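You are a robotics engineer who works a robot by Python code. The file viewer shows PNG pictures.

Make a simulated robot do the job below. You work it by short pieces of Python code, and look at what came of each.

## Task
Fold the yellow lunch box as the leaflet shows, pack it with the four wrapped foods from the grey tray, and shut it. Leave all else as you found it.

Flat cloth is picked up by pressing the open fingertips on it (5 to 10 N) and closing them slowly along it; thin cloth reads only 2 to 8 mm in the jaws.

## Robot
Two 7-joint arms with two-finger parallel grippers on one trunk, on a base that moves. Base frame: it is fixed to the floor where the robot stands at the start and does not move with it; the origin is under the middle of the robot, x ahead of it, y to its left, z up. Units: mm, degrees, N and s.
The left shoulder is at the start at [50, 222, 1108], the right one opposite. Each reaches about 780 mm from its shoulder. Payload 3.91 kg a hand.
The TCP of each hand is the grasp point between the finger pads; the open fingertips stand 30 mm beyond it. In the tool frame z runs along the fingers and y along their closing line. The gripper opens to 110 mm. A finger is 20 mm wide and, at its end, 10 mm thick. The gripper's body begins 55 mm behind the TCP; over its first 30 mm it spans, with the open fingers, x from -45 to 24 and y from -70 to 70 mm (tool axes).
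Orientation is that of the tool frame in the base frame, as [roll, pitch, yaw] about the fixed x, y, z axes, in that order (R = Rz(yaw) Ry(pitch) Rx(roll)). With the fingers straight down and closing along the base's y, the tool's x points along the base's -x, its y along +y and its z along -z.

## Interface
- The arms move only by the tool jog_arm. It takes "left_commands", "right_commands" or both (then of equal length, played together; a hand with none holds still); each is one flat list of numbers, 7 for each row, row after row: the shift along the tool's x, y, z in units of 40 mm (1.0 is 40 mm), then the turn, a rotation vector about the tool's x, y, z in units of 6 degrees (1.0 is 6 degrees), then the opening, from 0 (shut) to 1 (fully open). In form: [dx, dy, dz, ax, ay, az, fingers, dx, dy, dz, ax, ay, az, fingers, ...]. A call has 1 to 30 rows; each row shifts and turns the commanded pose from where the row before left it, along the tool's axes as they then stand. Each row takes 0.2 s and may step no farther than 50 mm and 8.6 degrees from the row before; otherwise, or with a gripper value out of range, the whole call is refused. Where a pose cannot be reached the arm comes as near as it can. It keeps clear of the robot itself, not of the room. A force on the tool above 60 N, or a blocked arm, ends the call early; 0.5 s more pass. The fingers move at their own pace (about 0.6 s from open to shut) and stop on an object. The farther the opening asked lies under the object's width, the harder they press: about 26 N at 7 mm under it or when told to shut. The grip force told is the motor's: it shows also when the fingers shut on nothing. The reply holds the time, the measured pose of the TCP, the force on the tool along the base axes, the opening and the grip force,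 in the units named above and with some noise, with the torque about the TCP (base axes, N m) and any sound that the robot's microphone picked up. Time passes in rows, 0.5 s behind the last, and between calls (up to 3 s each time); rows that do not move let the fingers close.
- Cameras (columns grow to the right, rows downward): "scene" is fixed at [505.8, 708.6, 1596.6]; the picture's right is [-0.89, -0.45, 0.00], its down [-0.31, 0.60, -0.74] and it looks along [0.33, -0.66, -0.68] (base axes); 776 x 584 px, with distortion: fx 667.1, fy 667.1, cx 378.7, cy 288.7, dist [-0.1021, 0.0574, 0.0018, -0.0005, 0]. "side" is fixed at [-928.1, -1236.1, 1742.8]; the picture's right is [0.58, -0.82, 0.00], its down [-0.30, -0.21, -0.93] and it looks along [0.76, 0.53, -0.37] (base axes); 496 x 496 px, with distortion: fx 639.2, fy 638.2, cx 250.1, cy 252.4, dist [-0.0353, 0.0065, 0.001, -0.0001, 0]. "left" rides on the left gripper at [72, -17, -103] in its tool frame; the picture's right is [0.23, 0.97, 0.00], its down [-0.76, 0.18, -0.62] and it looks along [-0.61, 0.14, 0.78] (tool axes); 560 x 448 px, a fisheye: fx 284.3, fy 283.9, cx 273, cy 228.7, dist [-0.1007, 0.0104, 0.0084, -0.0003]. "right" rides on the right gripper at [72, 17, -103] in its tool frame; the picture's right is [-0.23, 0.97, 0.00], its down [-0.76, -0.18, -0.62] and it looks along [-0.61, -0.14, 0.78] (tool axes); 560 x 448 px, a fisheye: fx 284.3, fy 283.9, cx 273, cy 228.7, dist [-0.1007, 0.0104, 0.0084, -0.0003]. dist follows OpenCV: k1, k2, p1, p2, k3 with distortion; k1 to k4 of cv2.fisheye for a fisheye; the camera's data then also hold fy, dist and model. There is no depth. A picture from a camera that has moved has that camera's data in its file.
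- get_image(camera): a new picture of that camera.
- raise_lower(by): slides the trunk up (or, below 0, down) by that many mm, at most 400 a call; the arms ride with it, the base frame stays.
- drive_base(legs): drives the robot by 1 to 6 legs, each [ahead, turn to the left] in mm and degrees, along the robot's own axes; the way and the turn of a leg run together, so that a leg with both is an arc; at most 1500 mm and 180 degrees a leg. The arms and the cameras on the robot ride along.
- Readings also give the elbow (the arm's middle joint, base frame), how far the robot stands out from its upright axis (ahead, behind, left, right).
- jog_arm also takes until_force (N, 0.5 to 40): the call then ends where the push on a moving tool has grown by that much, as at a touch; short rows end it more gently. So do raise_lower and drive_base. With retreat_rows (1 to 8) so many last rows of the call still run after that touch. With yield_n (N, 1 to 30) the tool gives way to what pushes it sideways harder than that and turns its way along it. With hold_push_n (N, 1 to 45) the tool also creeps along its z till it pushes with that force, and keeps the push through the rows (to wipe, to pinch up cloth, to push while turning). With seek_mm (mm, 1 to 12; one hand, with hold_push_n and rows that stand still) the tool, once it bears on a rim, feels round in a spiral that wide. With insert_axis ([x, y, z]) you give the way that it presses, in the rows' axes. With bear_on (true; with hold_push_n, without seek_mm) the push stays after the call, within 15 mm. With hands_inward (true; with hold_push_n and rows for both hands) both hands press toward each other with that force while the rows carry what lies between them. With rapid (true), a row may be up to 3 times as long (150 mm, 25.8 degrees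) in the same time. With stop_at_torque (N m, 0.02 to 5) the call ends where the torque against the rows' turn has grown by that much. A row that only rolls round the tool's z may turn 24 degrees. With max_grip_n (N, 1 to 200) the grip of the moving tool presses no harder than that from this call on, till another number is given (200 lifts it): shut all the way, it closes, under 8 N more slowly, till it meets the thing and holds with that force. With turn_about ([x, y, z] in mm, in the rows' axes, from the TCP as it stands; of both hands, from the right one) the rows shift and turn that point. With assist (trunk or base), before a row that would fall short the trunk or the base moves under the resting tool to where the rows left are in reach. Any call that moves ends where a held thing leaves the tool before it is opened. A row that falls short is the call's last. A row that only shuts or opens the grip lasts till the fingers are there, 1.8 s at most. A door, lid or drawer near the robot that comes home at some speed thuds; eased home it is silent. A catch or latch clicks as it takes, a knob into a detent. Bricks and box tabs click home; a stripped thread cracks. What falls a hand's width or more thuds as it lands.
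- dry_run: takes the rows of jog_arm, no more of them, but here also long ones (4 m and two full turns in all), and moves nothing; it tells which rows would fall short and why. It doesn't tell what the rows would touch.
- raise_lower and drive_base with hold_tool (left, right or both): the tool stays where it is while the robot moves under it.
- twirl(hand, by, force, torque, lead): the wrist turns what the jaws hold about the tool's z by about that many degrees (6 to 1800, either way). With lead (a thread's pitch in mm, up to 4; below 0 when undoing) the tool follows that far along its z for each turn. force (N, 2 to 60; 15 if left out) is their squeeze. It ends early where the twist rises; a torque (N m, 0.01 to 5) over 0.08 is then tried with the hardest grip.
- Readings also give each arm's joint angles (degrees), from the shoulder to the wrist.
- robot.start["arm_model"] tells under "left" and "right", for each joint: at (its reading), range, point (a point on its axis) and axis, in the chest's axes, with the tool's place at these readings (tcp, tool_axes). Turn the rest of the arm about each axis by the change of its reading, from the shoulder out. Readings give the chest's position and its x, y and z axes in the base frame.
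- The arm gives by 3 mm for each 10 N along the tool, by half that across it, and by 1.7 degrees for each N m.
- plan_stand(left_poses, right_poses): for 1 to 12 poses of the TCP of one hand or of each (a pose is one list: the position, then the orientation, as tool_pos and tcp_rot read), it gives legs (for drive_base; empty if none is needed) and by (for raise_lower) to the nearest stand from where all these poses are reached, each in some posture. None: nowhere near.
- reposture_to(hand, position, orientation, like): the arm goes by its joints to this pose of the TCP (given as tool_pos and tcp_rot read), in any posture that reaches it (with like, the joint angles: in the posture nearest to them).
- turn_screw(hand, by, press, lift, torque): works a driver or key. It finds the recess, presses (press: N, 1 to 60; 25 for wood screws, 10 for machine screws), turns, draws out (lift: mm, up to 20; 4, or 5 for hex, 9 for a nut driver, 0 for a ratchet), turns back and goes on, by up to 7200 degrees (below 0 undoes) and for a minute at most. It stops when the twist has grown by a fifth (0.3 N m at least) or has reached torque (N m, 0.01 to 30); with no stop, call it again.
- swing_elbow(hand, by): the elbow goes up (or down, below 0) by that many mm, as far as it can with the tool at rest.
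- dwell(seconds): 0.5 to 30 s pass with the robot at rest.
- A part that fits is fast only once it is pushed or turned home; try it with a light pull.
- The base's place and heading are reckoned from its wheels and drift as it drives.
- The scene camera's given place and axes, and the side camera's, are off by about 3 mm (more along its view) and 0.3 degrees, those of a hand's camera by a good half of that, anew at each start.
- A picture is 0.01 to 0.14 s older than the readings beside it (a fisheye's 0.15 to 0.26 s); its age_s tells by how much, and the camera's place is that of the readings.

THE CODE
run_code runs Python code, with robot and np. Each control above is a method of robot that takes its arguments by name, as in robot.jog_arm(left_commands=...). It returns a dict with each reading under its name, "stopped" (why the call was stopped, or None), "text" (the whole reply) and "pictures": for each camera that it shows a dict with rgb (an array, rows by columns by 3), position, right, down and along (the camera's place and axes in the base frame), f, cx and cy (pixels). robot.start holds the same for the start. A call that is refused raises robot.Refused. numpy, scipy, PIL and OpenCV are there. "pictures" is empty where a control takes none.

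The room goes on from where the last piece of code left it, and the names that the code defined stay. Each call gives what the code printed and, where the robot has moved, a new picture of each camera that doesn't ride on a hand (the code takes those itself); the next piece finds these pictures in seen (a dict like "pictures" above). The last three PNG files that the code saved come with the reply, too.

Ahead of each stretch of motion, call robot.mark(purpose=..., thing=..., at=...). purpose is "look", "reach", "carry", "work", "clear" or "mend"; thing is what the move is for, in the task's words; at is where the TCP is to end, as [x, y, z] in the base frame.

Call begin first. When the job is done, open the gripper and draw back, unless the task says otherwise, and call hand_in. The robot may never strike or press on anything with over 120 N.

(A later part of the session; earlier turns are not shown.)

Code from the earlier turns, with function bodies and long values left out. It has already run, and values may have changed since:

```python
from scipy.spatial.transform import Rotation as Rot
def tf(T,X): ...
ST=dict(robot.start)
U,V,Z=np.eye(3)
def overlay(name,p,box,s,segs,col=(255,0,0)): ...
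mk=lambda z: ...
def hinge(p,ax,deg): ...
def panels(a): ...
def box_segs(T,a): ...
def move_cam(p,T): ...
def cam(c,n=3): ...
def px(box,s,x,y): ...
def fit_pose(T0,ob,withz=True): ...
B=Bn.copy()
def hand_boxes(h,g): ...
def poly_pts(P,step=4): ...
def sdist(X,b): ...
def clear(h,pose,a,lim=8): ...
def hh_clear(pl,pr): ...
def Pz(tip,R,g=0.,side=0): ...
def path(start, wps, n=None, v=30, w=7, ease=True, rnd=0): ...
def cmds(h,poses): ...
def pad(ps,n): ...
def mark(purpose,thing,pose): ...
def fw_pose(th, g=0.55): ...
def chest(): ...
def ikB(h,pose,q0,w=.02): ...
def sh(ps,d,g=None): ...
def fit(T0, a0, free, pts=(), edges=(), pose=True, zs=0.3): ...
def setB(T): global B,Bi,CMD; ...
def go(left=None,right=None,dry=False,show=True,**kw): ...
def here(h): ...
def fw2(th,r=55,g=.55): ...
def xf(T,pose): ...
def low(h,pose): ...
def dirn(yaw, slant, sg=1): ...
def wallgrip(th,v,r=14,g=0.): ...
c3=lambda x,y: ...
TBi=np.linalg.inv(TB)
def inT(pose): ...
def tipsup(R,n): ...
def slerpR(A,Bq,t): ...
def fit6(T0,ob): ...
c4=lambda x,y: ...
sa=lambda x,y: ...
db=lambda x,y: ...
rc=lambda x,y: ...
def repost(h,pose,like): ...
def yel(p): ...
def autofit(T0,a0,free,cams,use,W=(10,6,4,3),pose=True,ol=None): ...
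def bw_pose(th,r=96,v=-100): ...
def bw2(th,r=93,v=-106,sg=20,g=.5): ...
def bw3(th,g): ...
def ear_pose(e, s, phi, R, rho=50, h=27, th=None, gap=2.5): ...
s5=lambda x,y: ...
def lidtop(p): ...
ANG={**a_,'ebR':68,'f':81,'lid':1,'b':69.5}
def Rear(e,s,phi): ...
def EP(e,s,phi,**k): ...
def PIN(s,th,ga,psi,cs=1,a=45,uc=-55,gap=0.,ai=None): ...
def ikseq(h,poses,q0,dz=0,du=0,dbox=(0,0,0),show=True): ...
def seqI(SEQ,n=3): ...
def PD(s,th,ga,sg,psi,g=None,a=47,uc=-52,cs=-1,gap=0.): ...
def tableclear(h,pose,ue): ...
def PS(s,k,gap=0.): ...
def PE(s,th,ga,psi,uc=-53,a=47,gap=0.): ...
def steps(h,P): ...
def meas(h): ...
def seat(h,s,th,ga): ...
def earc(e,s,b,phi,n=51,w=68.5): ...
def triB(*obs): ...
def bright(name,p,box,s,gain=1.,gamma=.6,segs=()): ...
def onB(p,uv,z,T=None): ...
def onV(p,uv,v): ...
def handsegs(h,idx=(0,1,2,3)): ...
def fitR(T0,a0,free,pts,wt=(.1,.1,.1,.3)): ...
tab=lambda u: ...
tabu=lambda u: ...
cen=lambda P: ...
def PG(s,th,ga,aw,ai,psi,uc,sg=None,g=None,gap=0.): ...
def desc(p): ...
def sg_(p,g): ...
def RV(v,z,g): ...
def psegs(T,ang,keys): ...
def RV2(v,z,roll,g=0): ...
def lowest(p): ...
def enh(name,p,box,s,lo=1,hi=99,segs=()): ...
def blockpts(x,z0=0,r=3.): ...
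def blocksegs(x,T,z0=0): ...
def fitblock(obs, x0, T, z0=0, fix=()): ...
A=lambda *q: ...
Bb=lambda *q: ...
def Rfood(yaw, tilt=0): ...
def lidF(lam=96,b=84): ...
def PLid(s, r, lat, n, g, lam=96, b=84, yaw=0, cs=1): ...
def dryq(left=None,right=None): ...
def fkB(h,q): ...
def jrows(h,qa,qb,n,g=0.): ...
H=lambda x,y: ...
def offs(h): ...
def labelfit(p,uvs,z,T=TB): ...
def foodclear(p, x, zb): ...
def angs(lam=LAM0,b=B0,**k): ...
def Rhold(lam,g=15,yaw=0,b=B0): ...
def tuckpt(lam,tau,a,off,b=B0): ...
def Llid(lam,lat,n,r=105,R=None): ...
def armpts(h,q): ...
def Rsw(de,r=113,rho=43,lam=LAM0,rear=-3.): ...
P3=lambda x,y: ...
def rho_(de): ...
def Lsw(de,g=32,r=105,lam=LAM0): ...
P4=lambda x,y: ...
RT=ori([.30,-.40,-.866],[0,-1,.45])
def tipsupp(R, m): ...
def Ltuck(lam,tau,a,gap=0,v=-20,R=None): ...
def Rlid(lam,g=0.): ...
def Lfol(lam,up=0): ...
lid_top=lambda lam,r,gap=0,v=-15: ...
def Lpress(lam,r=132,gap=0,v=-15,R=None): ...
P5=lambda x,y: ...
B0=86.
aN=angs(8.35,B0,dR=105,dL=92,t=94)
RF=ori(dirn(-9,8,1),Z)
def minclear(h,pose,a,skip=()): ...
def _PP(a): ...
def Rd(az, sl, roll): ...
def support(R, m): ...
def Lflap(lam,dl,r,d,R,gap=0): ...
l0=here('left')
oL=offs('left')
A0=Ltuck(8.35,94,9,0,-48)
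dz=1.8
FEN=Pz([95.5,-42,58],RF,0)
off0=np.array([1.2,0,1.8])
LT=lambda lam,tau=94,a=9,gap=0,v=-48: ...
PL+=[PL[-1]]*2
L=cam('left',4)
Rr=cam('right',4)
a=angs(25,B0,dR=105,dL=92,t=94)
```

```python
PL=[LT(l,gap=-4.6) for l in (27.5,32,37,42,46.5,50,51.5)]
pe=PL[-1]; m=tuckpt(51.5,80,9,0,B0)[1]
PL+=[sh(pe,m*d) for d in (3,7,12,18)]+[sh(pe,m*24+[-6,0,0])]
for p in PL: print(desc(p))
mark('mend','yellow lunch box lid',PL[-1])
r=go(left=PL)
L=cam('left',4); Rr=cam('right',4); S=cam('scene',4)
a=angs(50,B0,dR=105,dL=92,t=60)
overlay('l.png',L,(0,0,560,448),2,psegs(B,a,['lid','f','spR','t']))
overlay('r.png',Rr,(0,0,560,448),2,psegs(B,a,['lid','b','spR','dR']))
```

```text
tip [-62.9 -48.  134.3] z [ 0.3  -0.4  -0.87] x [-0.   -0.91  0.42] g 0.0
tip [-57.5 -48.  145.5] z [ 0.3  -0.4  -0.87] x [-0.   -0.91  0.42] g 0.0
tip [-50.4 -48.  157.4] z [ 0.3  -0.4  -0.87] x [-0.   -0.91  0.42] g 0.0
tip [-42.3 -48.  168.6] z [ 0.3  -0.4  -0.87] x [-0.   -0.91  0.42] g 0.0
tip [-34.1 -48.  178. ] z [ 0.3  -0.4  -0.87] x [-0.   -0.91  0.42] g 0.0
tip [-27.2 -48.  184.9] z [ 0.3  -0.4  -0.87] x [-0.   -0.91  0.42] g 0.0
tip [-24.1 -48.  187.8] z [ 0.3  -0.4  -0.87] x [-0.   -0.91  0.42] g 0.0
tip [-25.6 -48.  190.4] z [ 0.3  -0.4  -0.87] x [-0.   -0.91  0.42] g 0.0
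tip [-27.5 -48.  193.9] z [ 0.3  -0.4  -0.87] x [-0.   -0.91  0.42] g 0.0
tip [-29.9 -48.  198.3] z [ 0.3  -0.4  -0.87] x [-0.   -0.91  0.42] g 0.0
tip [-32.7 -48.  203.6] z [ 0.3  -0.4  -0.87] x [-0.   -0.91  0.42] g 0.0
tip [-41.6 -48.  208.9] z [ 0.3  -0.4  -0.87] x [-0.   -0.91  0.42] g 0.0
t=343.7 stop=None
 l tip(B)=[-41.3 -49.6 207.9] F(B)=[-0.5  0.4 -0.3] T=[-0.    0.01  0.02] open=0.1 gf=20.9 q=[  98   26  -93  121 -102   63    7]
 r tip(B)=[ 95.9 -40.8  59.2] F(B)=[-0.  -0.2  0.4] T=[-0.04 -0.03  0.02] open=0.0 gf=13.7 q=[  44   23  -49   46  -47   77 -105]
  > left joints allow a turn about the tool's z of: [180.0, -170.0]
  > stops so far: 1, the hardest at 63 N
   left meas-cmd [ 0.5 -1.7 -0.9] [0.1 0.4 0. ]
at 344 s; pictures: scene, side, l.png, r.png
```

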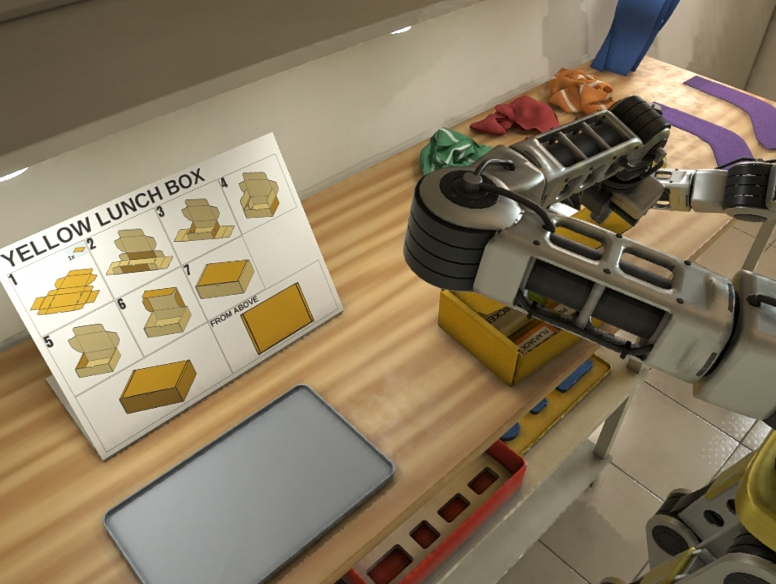

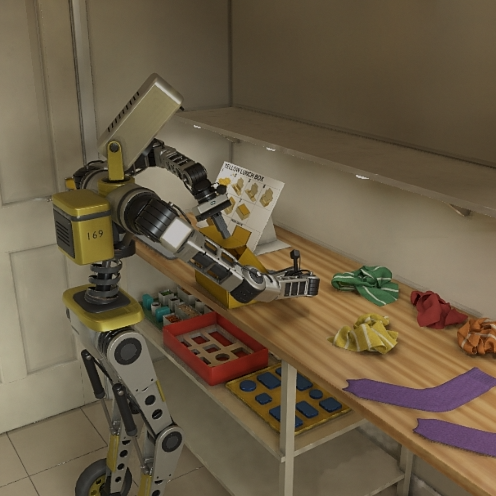

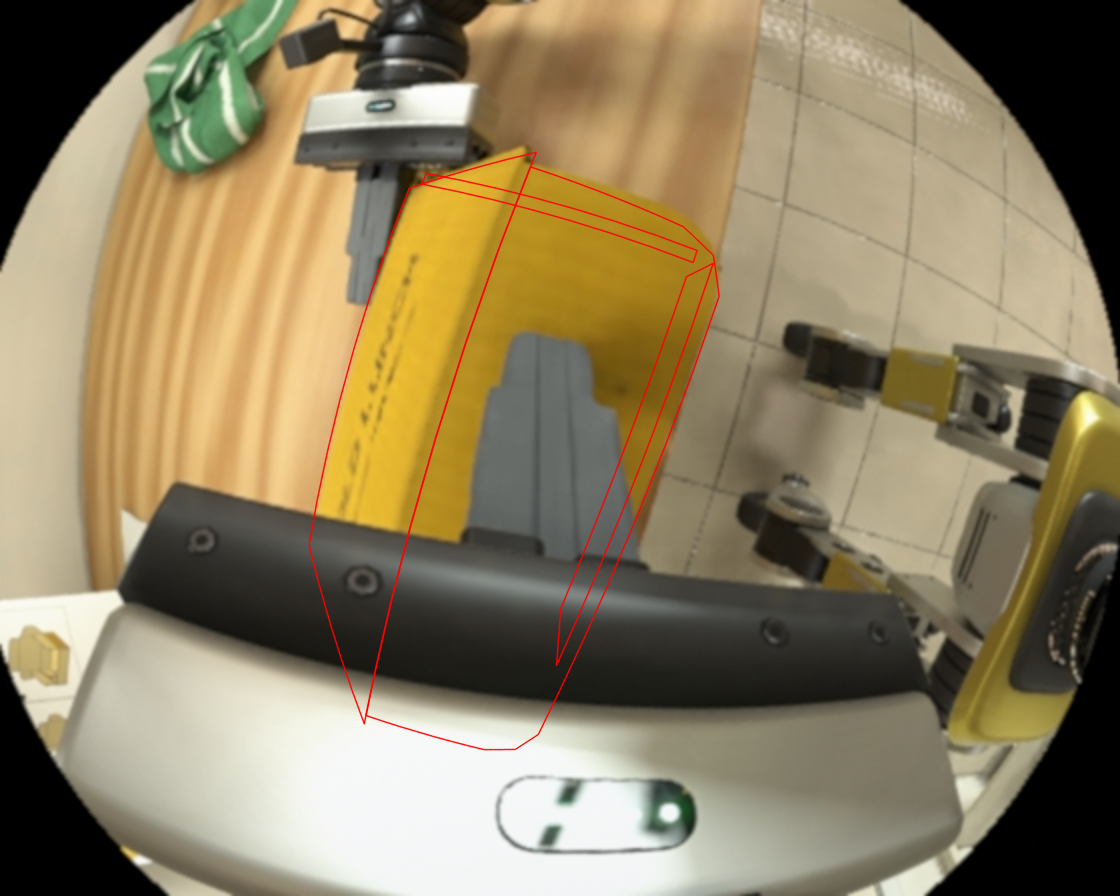

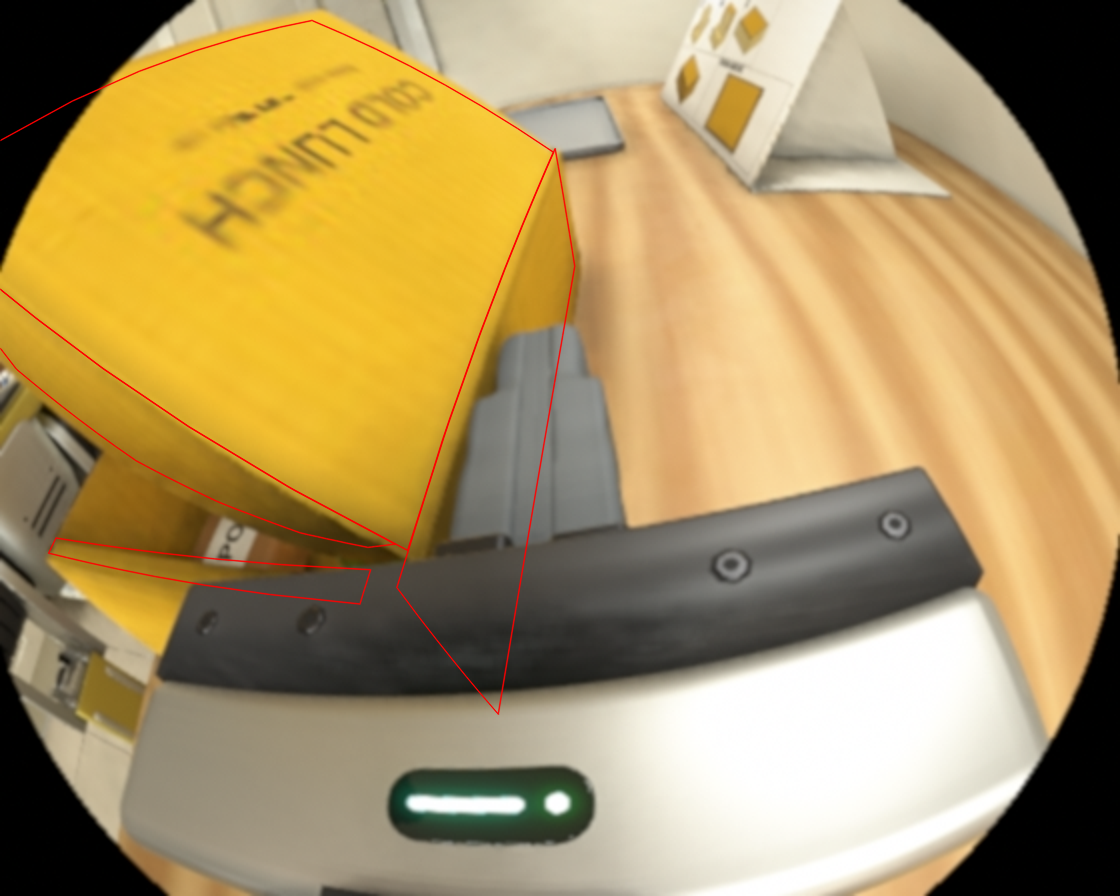

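```python
S=cam('scene',8); L=cam('left',6); Rr=cam('right',8)
a=angs(51,B0,dR=105,dL=90,t=62)
bright('s.png',S,(420,250,620,400),6,1.2,.6)
bright('r.png',Rr,(0,120,240,330),5,1.2,.6)
bright('r2.png',Rr,(0,120,240,330),5,1.2,.6,segs=psegs(B,a,['lid','dR','spR','f'])+blocksegs([-27,-54,90,90,50,23],B))
```

```text
at 344 s; pictures: s.png, r.png, r2.png
```

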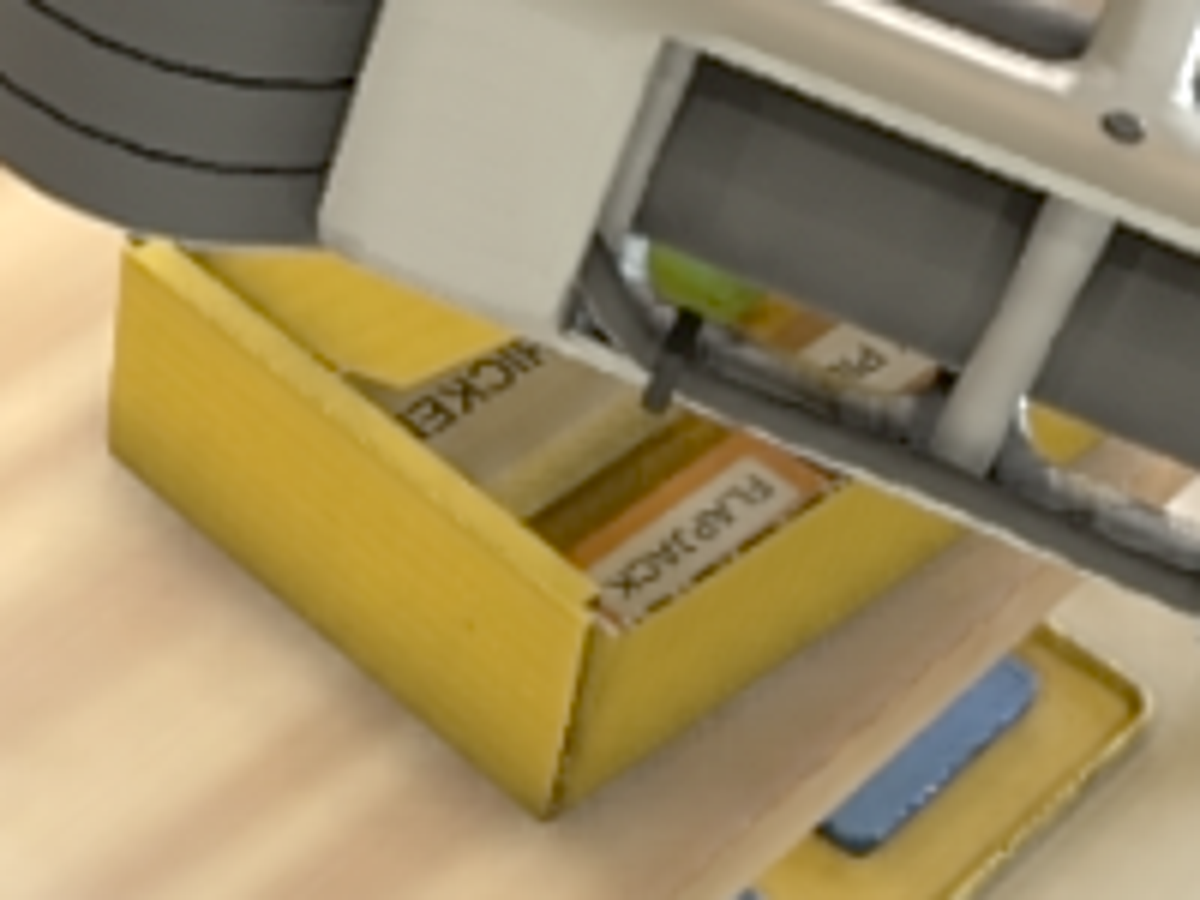

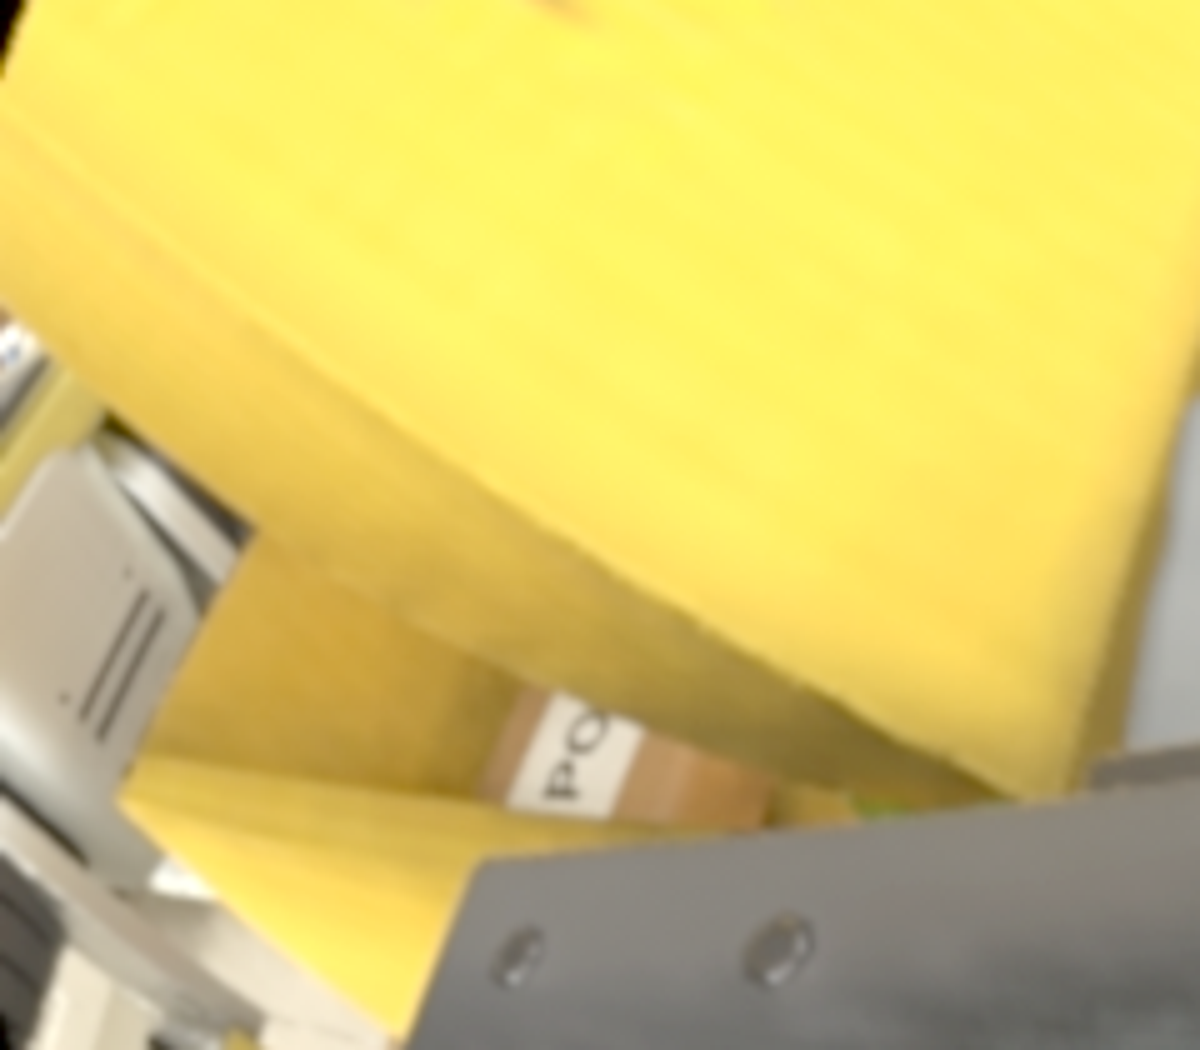

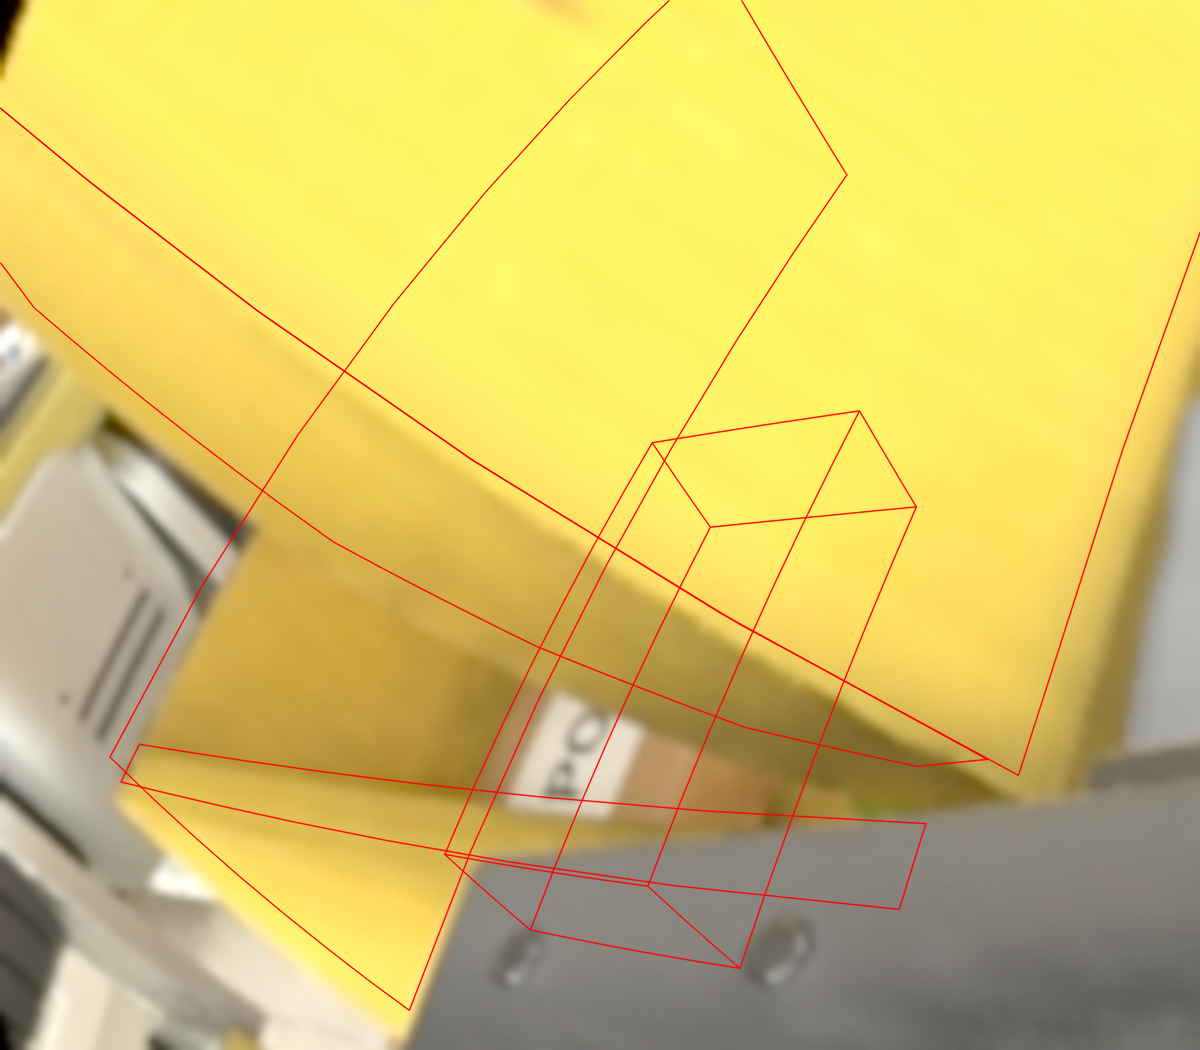

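```python
X2=lambda x,y:px((0,0),2,x,y); XS=lambda x,y:px((420,250),6,x,y); XR=lambda x,y:px((0,120),5,x,y)
Pn=panels(a); print({k:np.round(Pn[k]).tolist() for k in ('lid','sL','sR','f')})
T,a1=fit(B,a,['lid','t','dR','b','f'],
 pts=[(L,'lid',3,X2(527,149)),(Rr,'lid',2,X2(320,13)),(Rr,'lid',1,X2(556,151)),(Rr,'lid',0,XR(1030,790)),(S,'sL',3,XS(590,612)),(S,'sL',0,XS(548,818)),(S,'sL',1,XS(112,455)),(S,'sL',2,XS(125,248)),(Rr,'sR',3,XR(118,797))],
 edges=[(L,'t',4,5,[X2(716,305),X2(690,375),X2(662,452)]),(Rr,'dR',4,5,[XR(105,408),XR(258,528),XR(20,330)]),(Rr,'dR',3,4,[XR(530,684),XR(645,727)]),(Rr,'f',2,3,[XR(255,535),XR(195,640),XR(135,757)]),(Rr,'lid',0,3,[XR(560,545),XR(800,682),XR(250,320)])])
print('lam',180-a1['b']-a1['lid'])
overlay('l.png',L,(100,40,420,340),3,psegs(T,a1,['lid','t']))
bright('r2.png',Rr,(0,120,240,330),5,1.2,.6,segs=psegs(T,a1,['lid','dR','spR','f'])+blocksegs([-27,-54,90,90,50,23],T))
bright('s.png',S,(420,250,620,400),6,1.2,.6,segs=psegs(T,a1,['dL','sL','f'])+blocksegs([-27,-54,90,90,50,23],T)+blocksegs([-38,39,90,90,36,17],T)+blocksegs([23,49,90,110,55,29],T))
```

```text
{'lid': [[84.0, -112.0, 73.0], [84.0, 112.0, 73.0], [-14.0, 112.0, 194.0], [-14.0, -112.0, 194.0]], 'sL': [[-80.0, 124.0, 0.0], [80.0, 124.0, 0.0], [80.0, 124.0, 72.0], [-80.0, 124.0, 72.0]], 'sR': [[-80.0, -124.0, 0.0], [80.0, -124.0, 0.0], [80.0, -124.0, 72.0], [-80.0, -124.0, 72.0]], 'f': [[-78.0, -120.0, 0.0], [-78.0, 120.0, 0.0], [-87.0, 120.0, 73.0], [-87.0, -120.0, 73.0]]}
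dpose [ 2.05 -0.29 -0.35 -1.87] {'lid': 41.6, 't': 45.7, 'dR': 101.9, 'b': 87.1, 'f': 88.6} rms 1.00
lam 51.281942410043314
at 344 s; pictures: l.png, r2.png, s.png
```

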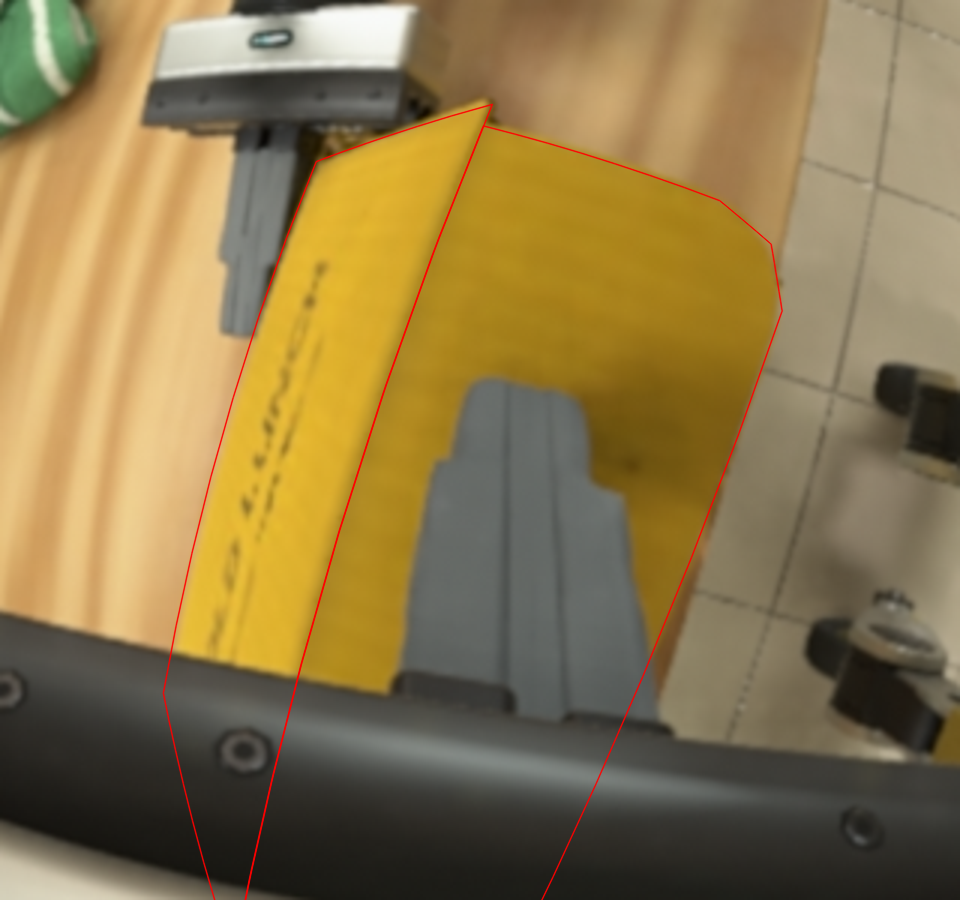

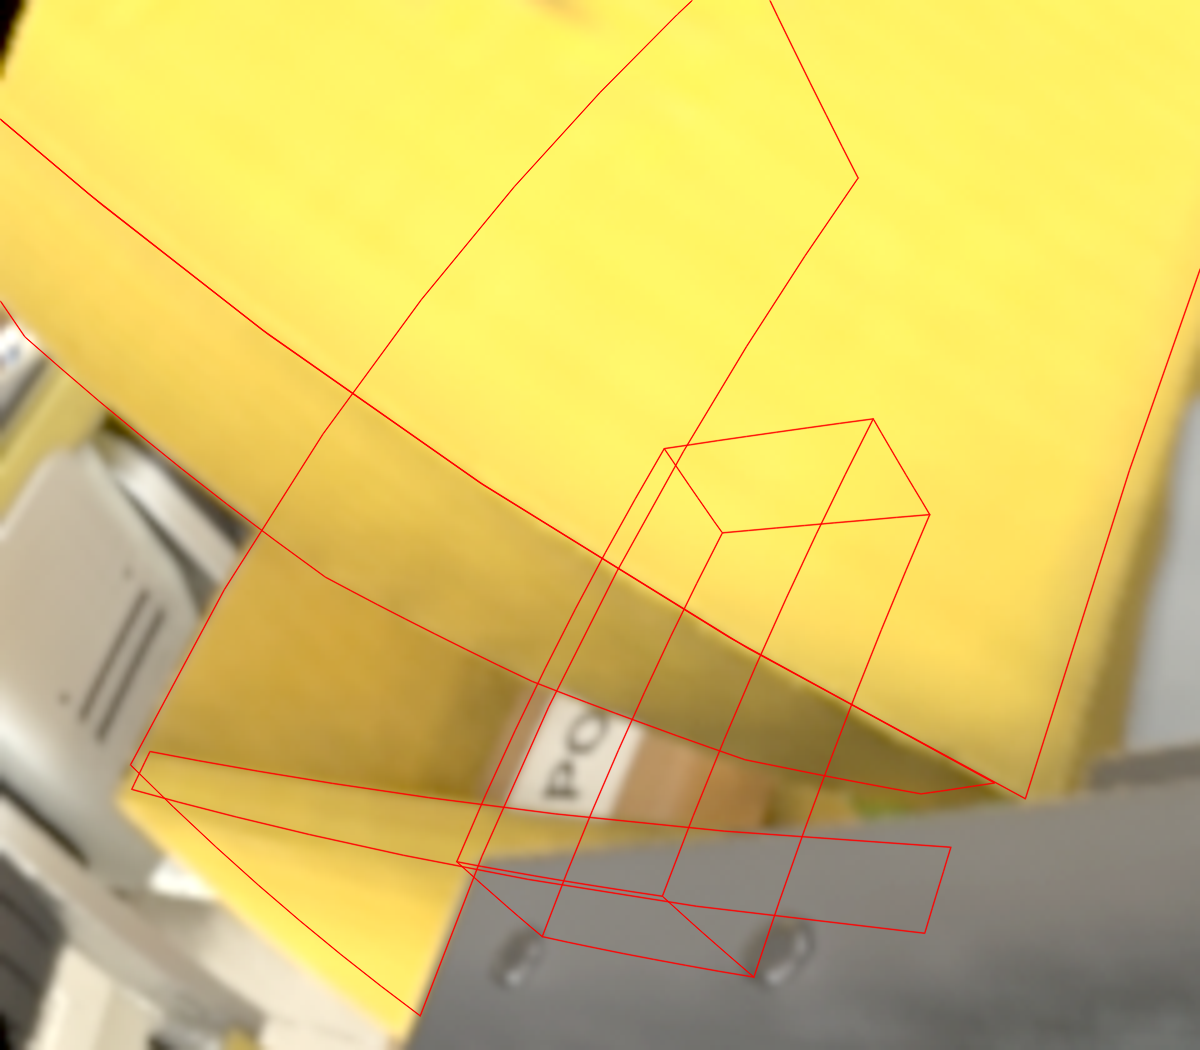

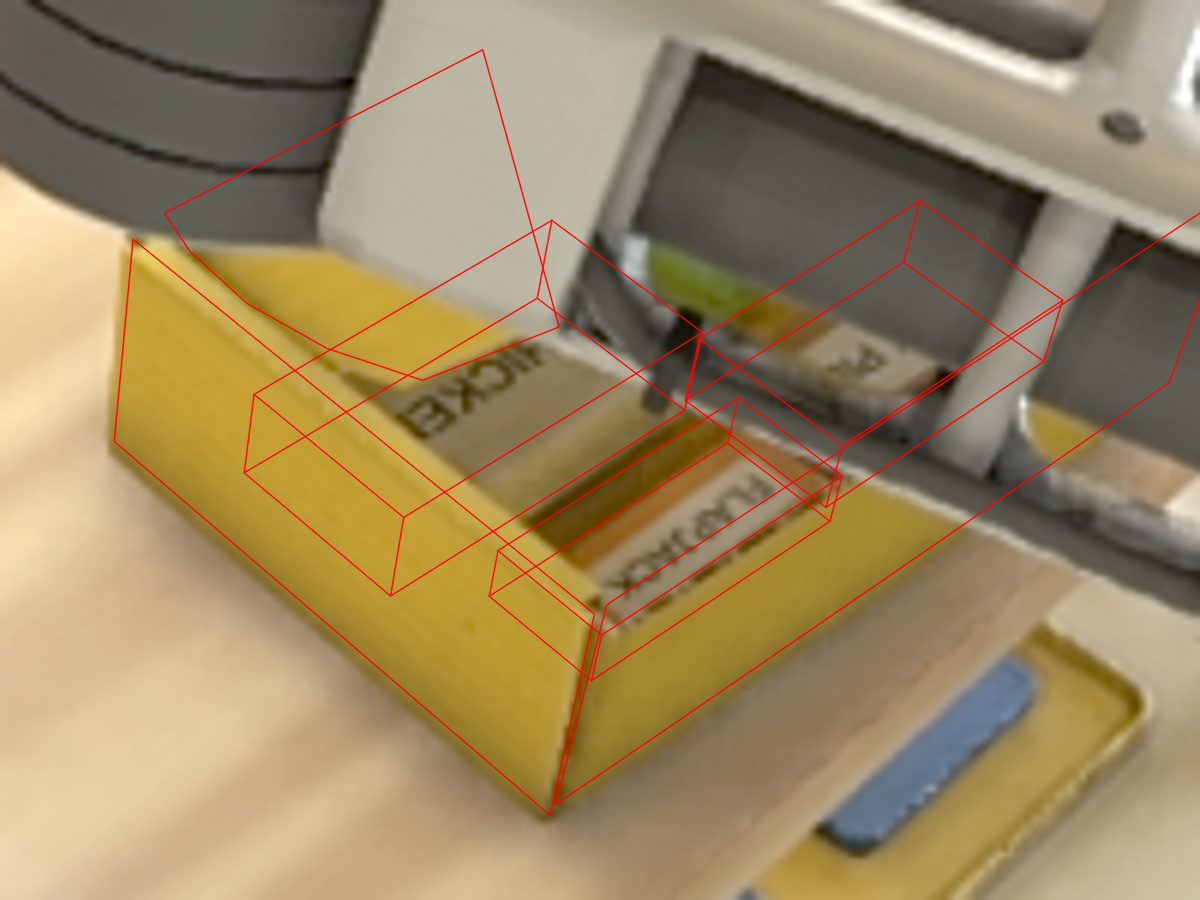

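```python
setB(T); B0=87.; ANG['b']=87; ANG['f']=88
aO=angs(51.3,B0,dR=102,dL=90,t=56)
qL=np.array(ST['left_joint angles'])
print(np.round(panels(aO)['t'][4]))
def ztip(R,top=23): return top-support(R,-Z)[2]
res=[]
for az in (-10,0,15,30,45):
  for sl in (40,45,50,55):
    for ro in (60,90,120,150,180):
      R=Rd(az,sl,ro)
      for u0 in (-32,-24):
        p=Pz([u0,-62,ztip(R)],R,0); e=sh(p,[-4,12,0])
        c=min(minclear('left',x,aO) for x in [p,e]+[sh(p,-R[:,2]*d) for d in (25,50,75)])
        res.append((c,az,sl,ro,u0))
res.sort(reverse=True)
for x in res[:25]:
    R=Rd(*x[1:4]); p=Pz([x[4],-62,ztip(R)],R,0); q,e=ikB('left',p,qL); q2,e2=ikB('left',sh(p,-R[:,2]*130),q); print(x,np.round(q).astype(int),round(e),np.round(q2).astype(int),round(e2))
```

```text
box in table frame [ -6.39 112.76   0.  ] yaw -5.6
[-84.  88. 189.]
((0.6, 'fin+', 'f'), 0, 50, 180, -24) [ 101  -16 -134  107 -134   66  -42] 0 [ 113  -14 -117  127 -120   81  -38] 0
((-0.4, 'fin+', 'f'), 0, 55, 180, -32) [ 101  -13 -132  107 -129   64  -47] 0 [ 114  -10 -115  126 -115   76  -44] 0
((-0.5, 'fin+', 'f'), -10, 50, 180, -24) [  98  -18 -132  103 -126   72  -39] 0 [ 110  -18 -114  119 -113   87  -35] 0
((-0.7, 'fin-', 'f'), 15, 50, 180, -24) [ 103  -12 -138  112 -146   58  -46] 0 [ 118   -6 -124  136 -134   69  -43] 0
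((-1.0, 'fin+', 'f'), 15, 50, 150, -24) [  96   -4 -132  112 -147   63  -26] 0 [ 109    0 -120  137 -135   77  -22] 0
((-1.5, 'lump', 't'), 0, 55, 180, -24) [ 101  -13 -132  106 -129   63  -48] 0 [ 115  -10 -115  125 -115   75  -45] 0
((-1.5, 'fin+', 'f'), 30, 50, 150, -32) [  97    2 -134  116 -157   54  -36] 0 [ 112   11 -126  141 -147   63  -35] 5
((-1.7, 'fin+', 'f'), -10, 55, 180, -32) [  99  -15 -130  103 -123   70  -43] 0 [ 111  -14 -111  119 -109   83  -40] 0
((-1.8, 'fin-', 'f'), 15, 55, 180, -32) [ 104  -10 -136  112 -139   54  -52] 0 [ 121   -4 -122  134 -126   63  -50] 0
((-2.5, 'body', 'f'), 30, 50, 150, -24) [  97    3 -133  114 -156   52  -37] 0 [ 113   12 -127  141 -148   62  -35] 0
((-2.8, 'fin+', 'f'), 0, 50, 150, -24) [  95  -11 -130  107 -137   72  -18] 0 [ 106  -10 -114  127 -123   88  -12] 0
((-3.0, 'lump', 't'), 15, 55, 150, -32) [  97   -4 -130  112 -140   61  -31] 0 [ 111    2 -117  134 -127   72  -27] 0
((-3.0, 'fin+', 'f'), -10, 50, 150, -24) [  94  -14 -128  103 -130   77  -13] 0 [ 104  -16 -111  119 -117   93   -8] 0
((-3.4, 'fin-', 'f'), 30, 45, 180, -24) [  91    6 -131  115 -161   57  -70] 8 [ 102   14 -127  141 -157   70  -67] 11
((-3.4, 'fin+', 'f'), 0, 50, 90, -24) [  82   -2 -119  107 -146   82   29] 0 [  89   -4 -107  127 -133  102   37] 0
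((-3.7, 'lump', 't'), 30, 50, 180, -24) [ 104   -6 -141  114 -158   47  -52] 0 [ 123    3 -134  141 -151   55  -51] 0
((-3.7, 'fin+', 'f'), -10, 50, 90, -24) [  82   -7 -119  102 -139   87   37] 0 [  89  -11 -106  119 -127  106   44] 0
((-3.8, 'fin+', 'f'), 30, 45, 60, -24) [  91    6 -130  115 -161   58   49] 7 [ 102   15 -126  141 -156   70   52] 12
((-3.8, 'fin+', 'f'), 0, 55, 150, -32) [  95   -9 -128  107 -132   69  -22] 0 [ 108   -7 -111  126 -118   83  -17] 0
((-3.9, 'fin+', 'f'), -10, 55, 150, -32) [  94  -12 -126  103 -126   74  -17] 0 [ 105  -12 -109  119 -112   89  -12] 0
((-4.0, 'body', 't'), 15, 50, 120, -24) [  89    1 -125  112 -150   68   -5] 0 [ 100    4 -115  137 -138   85    0] 0
((-4.1, 'body', 'f'), 45, 40, 180, -24) [  22   23  -59  115 -161   56 -164] 2 [  23   42  -56  141 -154   64 -155] 8
((-4.2, 'lump', 't'), 45, 45, 150, -24) [  70   25 -109  115 -161   48  -83] 0 [  82   43 -108  141 -153   55  -84] 3
((-4.2, 'body', 't'), 0, 50, 120, -24) [  89   -6 -125  107 -141   77    6] 0 [  98   -7 -110  127 -127   95   13] 0
((-4.3, 'fin-', 'f'), 30, 50, 180, -32) [ 104   -7 -141  115 -159   49  -52] 0 [ 122    2 -133  141 -150   56  -51] 4
at 344 s; pictures: none, as the robot has not moved
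```

```python
a=angs(51.3,B0,dR=90,dL=90,t=56); res=[]
for az in (15,25,35,45,55):
  for sl in (25,32,40,47):
    for ro in (0,30,60,90,120,150,180):
      R=Rd(az,sl,ro)
      for r_,d_ in((80,55),(100,55)):
        p=Lflap(51.3,90,r_,d_,R); sk=(('tip','dR'),('tip','spR'),('tip','iR'))
        c=min(minclear('left',x,a,skip=sk+(('fin','dR'),)) for x in [p,sh(p,[0,25,0]),sh(p,[-25,30,8]),sh(p,[-55,30,20])])
        if c[0]>3:
            q,e=ikB('left',p,qL); q2,e2=ikB('left',sh(p,[-90,40,35]),q)
            res.append((c,az,sl,ro,r_,d_,np.round(p[0]+30*R[:,2]).tolist(),np.round(q).astype(int).tolist(),round(e),np.round(q2).astype(int).tolist(),round(e2),clear('left',p,a,4)))
res.sort(reverse=True)
for x in res:
    if x[8]<2: print(x)
```

```text
((14.5, 'cam', 't'), 15, 25, 0, 80, 55, [-11.0, -101.0, 100.0], [100, -17, -135, 114, -161, 84, 141], 0, [101, -17, -132, 135, -158, 104, 146], 0, ['tip+/dR 1', 'fin+/dR 2'])
((9.1, 'body', 't'), 15, 25, 180, 100, 55, [-23.0, -101.0, 116.0], [106, -20, -135, 118, -156, 85, -35], 0, [105, -20, -129, 138, -153, 105, -31], 0, ['tip-/dR 1', 'fin-/dR 2'])
((9.1, 'body', 't'), 15, 25, 0, 100, 55, [-23.0, -101.0, 116.0], [99, -14, -131, 118, -161, 88, 137], 0, [99, -16, -127, 138, -157, 109, 142], 0, ['tip+/dR 1', 'fin+/dR 2'])
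((5.6, 'body', 't'), 15, 25, 150, 100, 55, [-23.0, -100.0, 116.0], [104, -18, -134, 118, -158, 86, -7], 0, [105, -20, -129, 138, -153, 106, -1], 0, ['tip-/dR 1'])
at 344 s; pictures: none, as the robot has not moved
```

```python
RP=Rd(3,50,180); l0=here('left'); print(np.degrees(Rot.from_matrix(l0[1].T@RP).magnitude()), ztip(RP))
PIE=Pz([-20,-60,ztip(RP)],RP,0)
E1=Pz([-124,-56,172],RP,0)
PL=path(l0,[Pz([-85,-50,216],slerpR(l0[1],RP,.35),0),Pz([-116,-54,200],slerpR(l0[1],RP,.72),0),E1],v=25,w=8,rnd=.6)
aO2=angs(51.3,B0,dR=102,dL=90,t=46)
for p in PL: print(desc(p),clear('left',p,aO,14),clear('left',p,aO2,12))
ikseq('left',PL[::3]+[E1,sh(PIE,-RP[:,2]*100),PIE],qL)
print(dryq(PL+path(E1,[sh(PIE,-RP[:,2]*110),PIE],v=30)))
for d in (110,80,50,25,0): print(d,clear('left',sh(PIE,-RP[:,2]*d),aO,14),clear('left',sh(PIE,-RP[:,2]*d),aO2,14))
```

```text
107.91304625538136 28.20137993844884
tip [-48.3 -48.2 209.6] z [ 0.3  -0.38 -0.88] x [-0.06 -0.92  0.38] g 0.0 ['tip+/t 12'] ['tip+/t 5', 'tip-/t 9']
tip [-57.2 -48.6 210.9] z [ 0.31 -0.34 -0.89] x [-0.17 -0.94  0.3 ] g 0.0 [] ['tip+/t 6', 'tip-/t 10']
tip [-66.  -49.  212.3] z [ 0.32 -0.3  -0.9 ] x [-0.28 -0.94  0.21] g 0.0 [] ['tip+/t 7', 'tip-/t 12']
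tip [-74.6 -49.4 213.9] z [ 0.34 -0.26 -0.91] x [-0.38 -0.92  0.12] g 0.0 [] ['tip+/t 9']
tip [-82.9 -49.9 215.2] z [ 0.36 -0.22 -0.91] x [-0.47 -0.88  0.03] g 0.0 [] ['tip+/t 11']
tip [-89.9 -50.4 213.4] z [ 0.38 -0.18 -0.91] x [-0.56 -0.83 -0.07] g 0.0 [] []
tip [-96.1 -51.1 210.1] z [ 0.41 -0.15 -0.9 ] x [-0.63 -0.76 -0.16] g 0.0 [] []
tip [-102.2  -51.8  206.9] z [ 0.43 -0.12 -0.89] x [-0.7  -0.67 -0.25] g 0.0 [] []
tip [-108.3  -52.7  203.8] z [ 0.47 -0.09 -0.88] x [-0.74 -0.58 -0.34] g 0.0 [] []
tip [-114.1  -53.6  200.5] z [ 0.5  -0.07 -0.86] x [-0.78 -0.47 -0.41] g 0.0 [] []
tip [-117.5  -54.2  194.6] z [ 0.53 -0.05 -0.84] x [-0.8  -0.35 -0.49] g 0.0 [] []
tip [-119.6  -54.6  187.3] z [ 0.57 -0.04 -0.82] x [-0.8  -0.23 -0.55] g 0.0 [] []
tip [-121.7  -55.2  180. ] z [ 0.6  -0.03 -0.8 ] x [-0.79 -0.1  -0.6 ] g 0.0 [] []
tip [-123.3  -55.7  174.5] z [ 0.63 -0.03 -0.78] x [-0.78 -0.01 -0.63] g 0.0 [] []
tip [-124.  -56.  172.] z [ 0.64 -0.03 -0.77] x [-0.76  0.04 -0.64] g 0.0 [] []
   [ 100   25  -93  122 -102   64    5] 0
   [ 106   19  -95  125 -100   70   -8] 0
   [ 111   12  -97  128 -102   75  -19] 0
   [ 115    3 -101  131 -105   79  -29] 0
   [ 118   -6 -107  133 -112   81  -38] 0
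   [ 119   -9 -109  133 -115   81  -41] 0
   [ 111  -12 -123  125 -127   76  -41] 0
   [ 100  -13 -134  108 -137   66  -45] 0
every row is in reach
110 [] []
80 ['tip+/f 10', 'tip-/f 10'] ['tip+/f 10', 'tip-/f 10']
50 ['tip+/f 8', 'tip-/f 7', 'fin+/f 7', 'fin-/f 6', 'lump/t 8'] ['tip+/f 8', 'tip-/f 7', 'fin+/f 7', 'fin-/f 6']
25 ['fin+/f 7', 'fin-/f 6', 'lump/t 8'] ['fin+/f 7', 'fin-/f 6']
0 ['fin+/f 7', 'fin-/f 6', 'body/f 12', 'lump/t 13'] ['fin+/f 7', 'fin-/f 6', 'body/f 12']
at 344 s; pictures: scene, side
```

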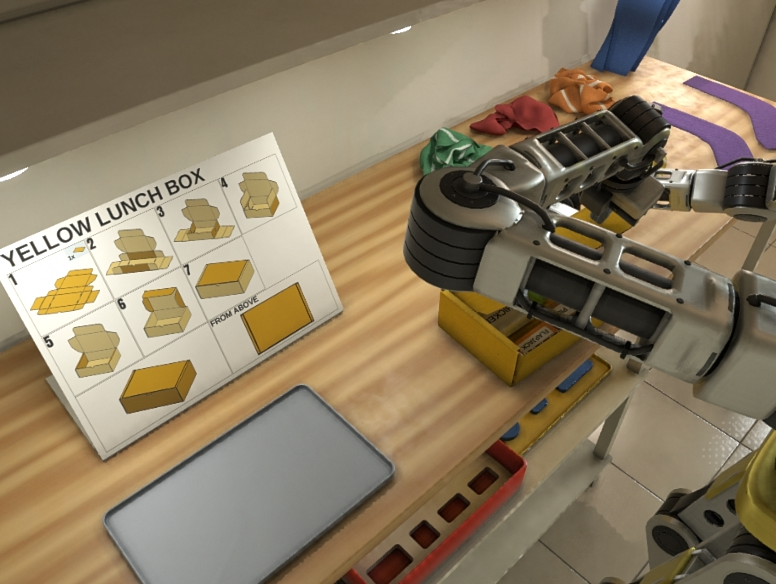

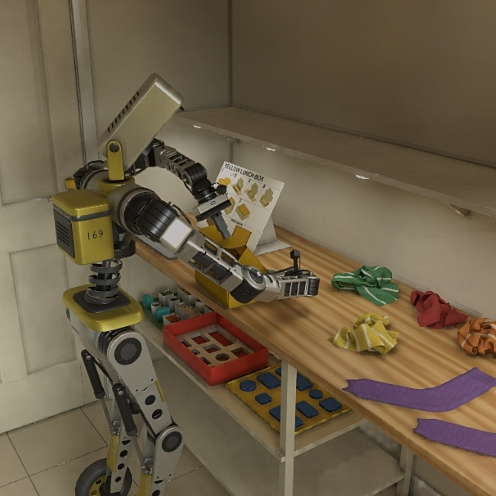

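```python
print(armpts('left',qL).tolist(),armpts('left',[119,-9,-109,133,-115,81,-41]).tolist(),armpts('left',[100,-13,-134,108,-137,66,-45]).tolist(), tf(TBi,ST['left_elbow']))
PL=path(l0,[Pz([-85,-50,219],slerpR(l0[1],RP,.35),0),Pz([-116,-54,202],slerpR(l0[1],RP,.72),0),E1],v=25,w=8,rnd=.6)
mark('mend','pork pie',E1)
r=go(left=PL)
print(tf(TBi,ST['left_elbow']))
L=cam('left',6); Rr=cam('right',4); S=cam('scene',8)
FO=[[-31,-54,90,90,50,23],[-41,39,90,90,36,17],[21,49,90,110,55,29]]
fs=lambda: sum([blocksegs(x,B) for x in FO],[])
bright('l.png',L,(0,0,560,448),2,1.1,.7,segs=psegs(B,aO,['lid','f','t','dR','dL']))
bright('s.png',S,(420,200,660,400),5,1.2,.6)
```

```text
[[-111.0, 448.0, 412.0], [-111.0, 160.0, 398.0]] [[-125.0, 273.0, 509.0], [-272.0, 89.0, 342.0]] [[-97.0, 258.0, 409.0], [-172.0, 76.0, 198.0]] [-111.05  449.84  413.34]
t=347.1 stop=None
 l tip(B)=[-124.2  -58.6  171.3] F(B)=[ 0.7 -0.1 -0.1] T=[ 0.04 -0.04  0.04] open=0.1 gf=20.3 q=[ 118   -9 -108  133 -114   82  -42]
 r tip(B)=[ 94.1 -39.8  59.2] F(B)=[ 0.6  0.1 -0.7] T=[-0.01  0.02 -0.01] open=0.0 gf=13.7 q=[  44   24  -49   47  -47   77 -105]
  > left joints allow a turn about the tool's z of: [140.0, -230.0]
  > stops so far: 1, the hardest at 63 N
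   left meas-cmd [-0.  -2.6 -0.6] [ 0.   0.3 -0. ]
[-124.88  269.96  502.64]
at 347 s; pictures: scene, side, l.png, s.png
```

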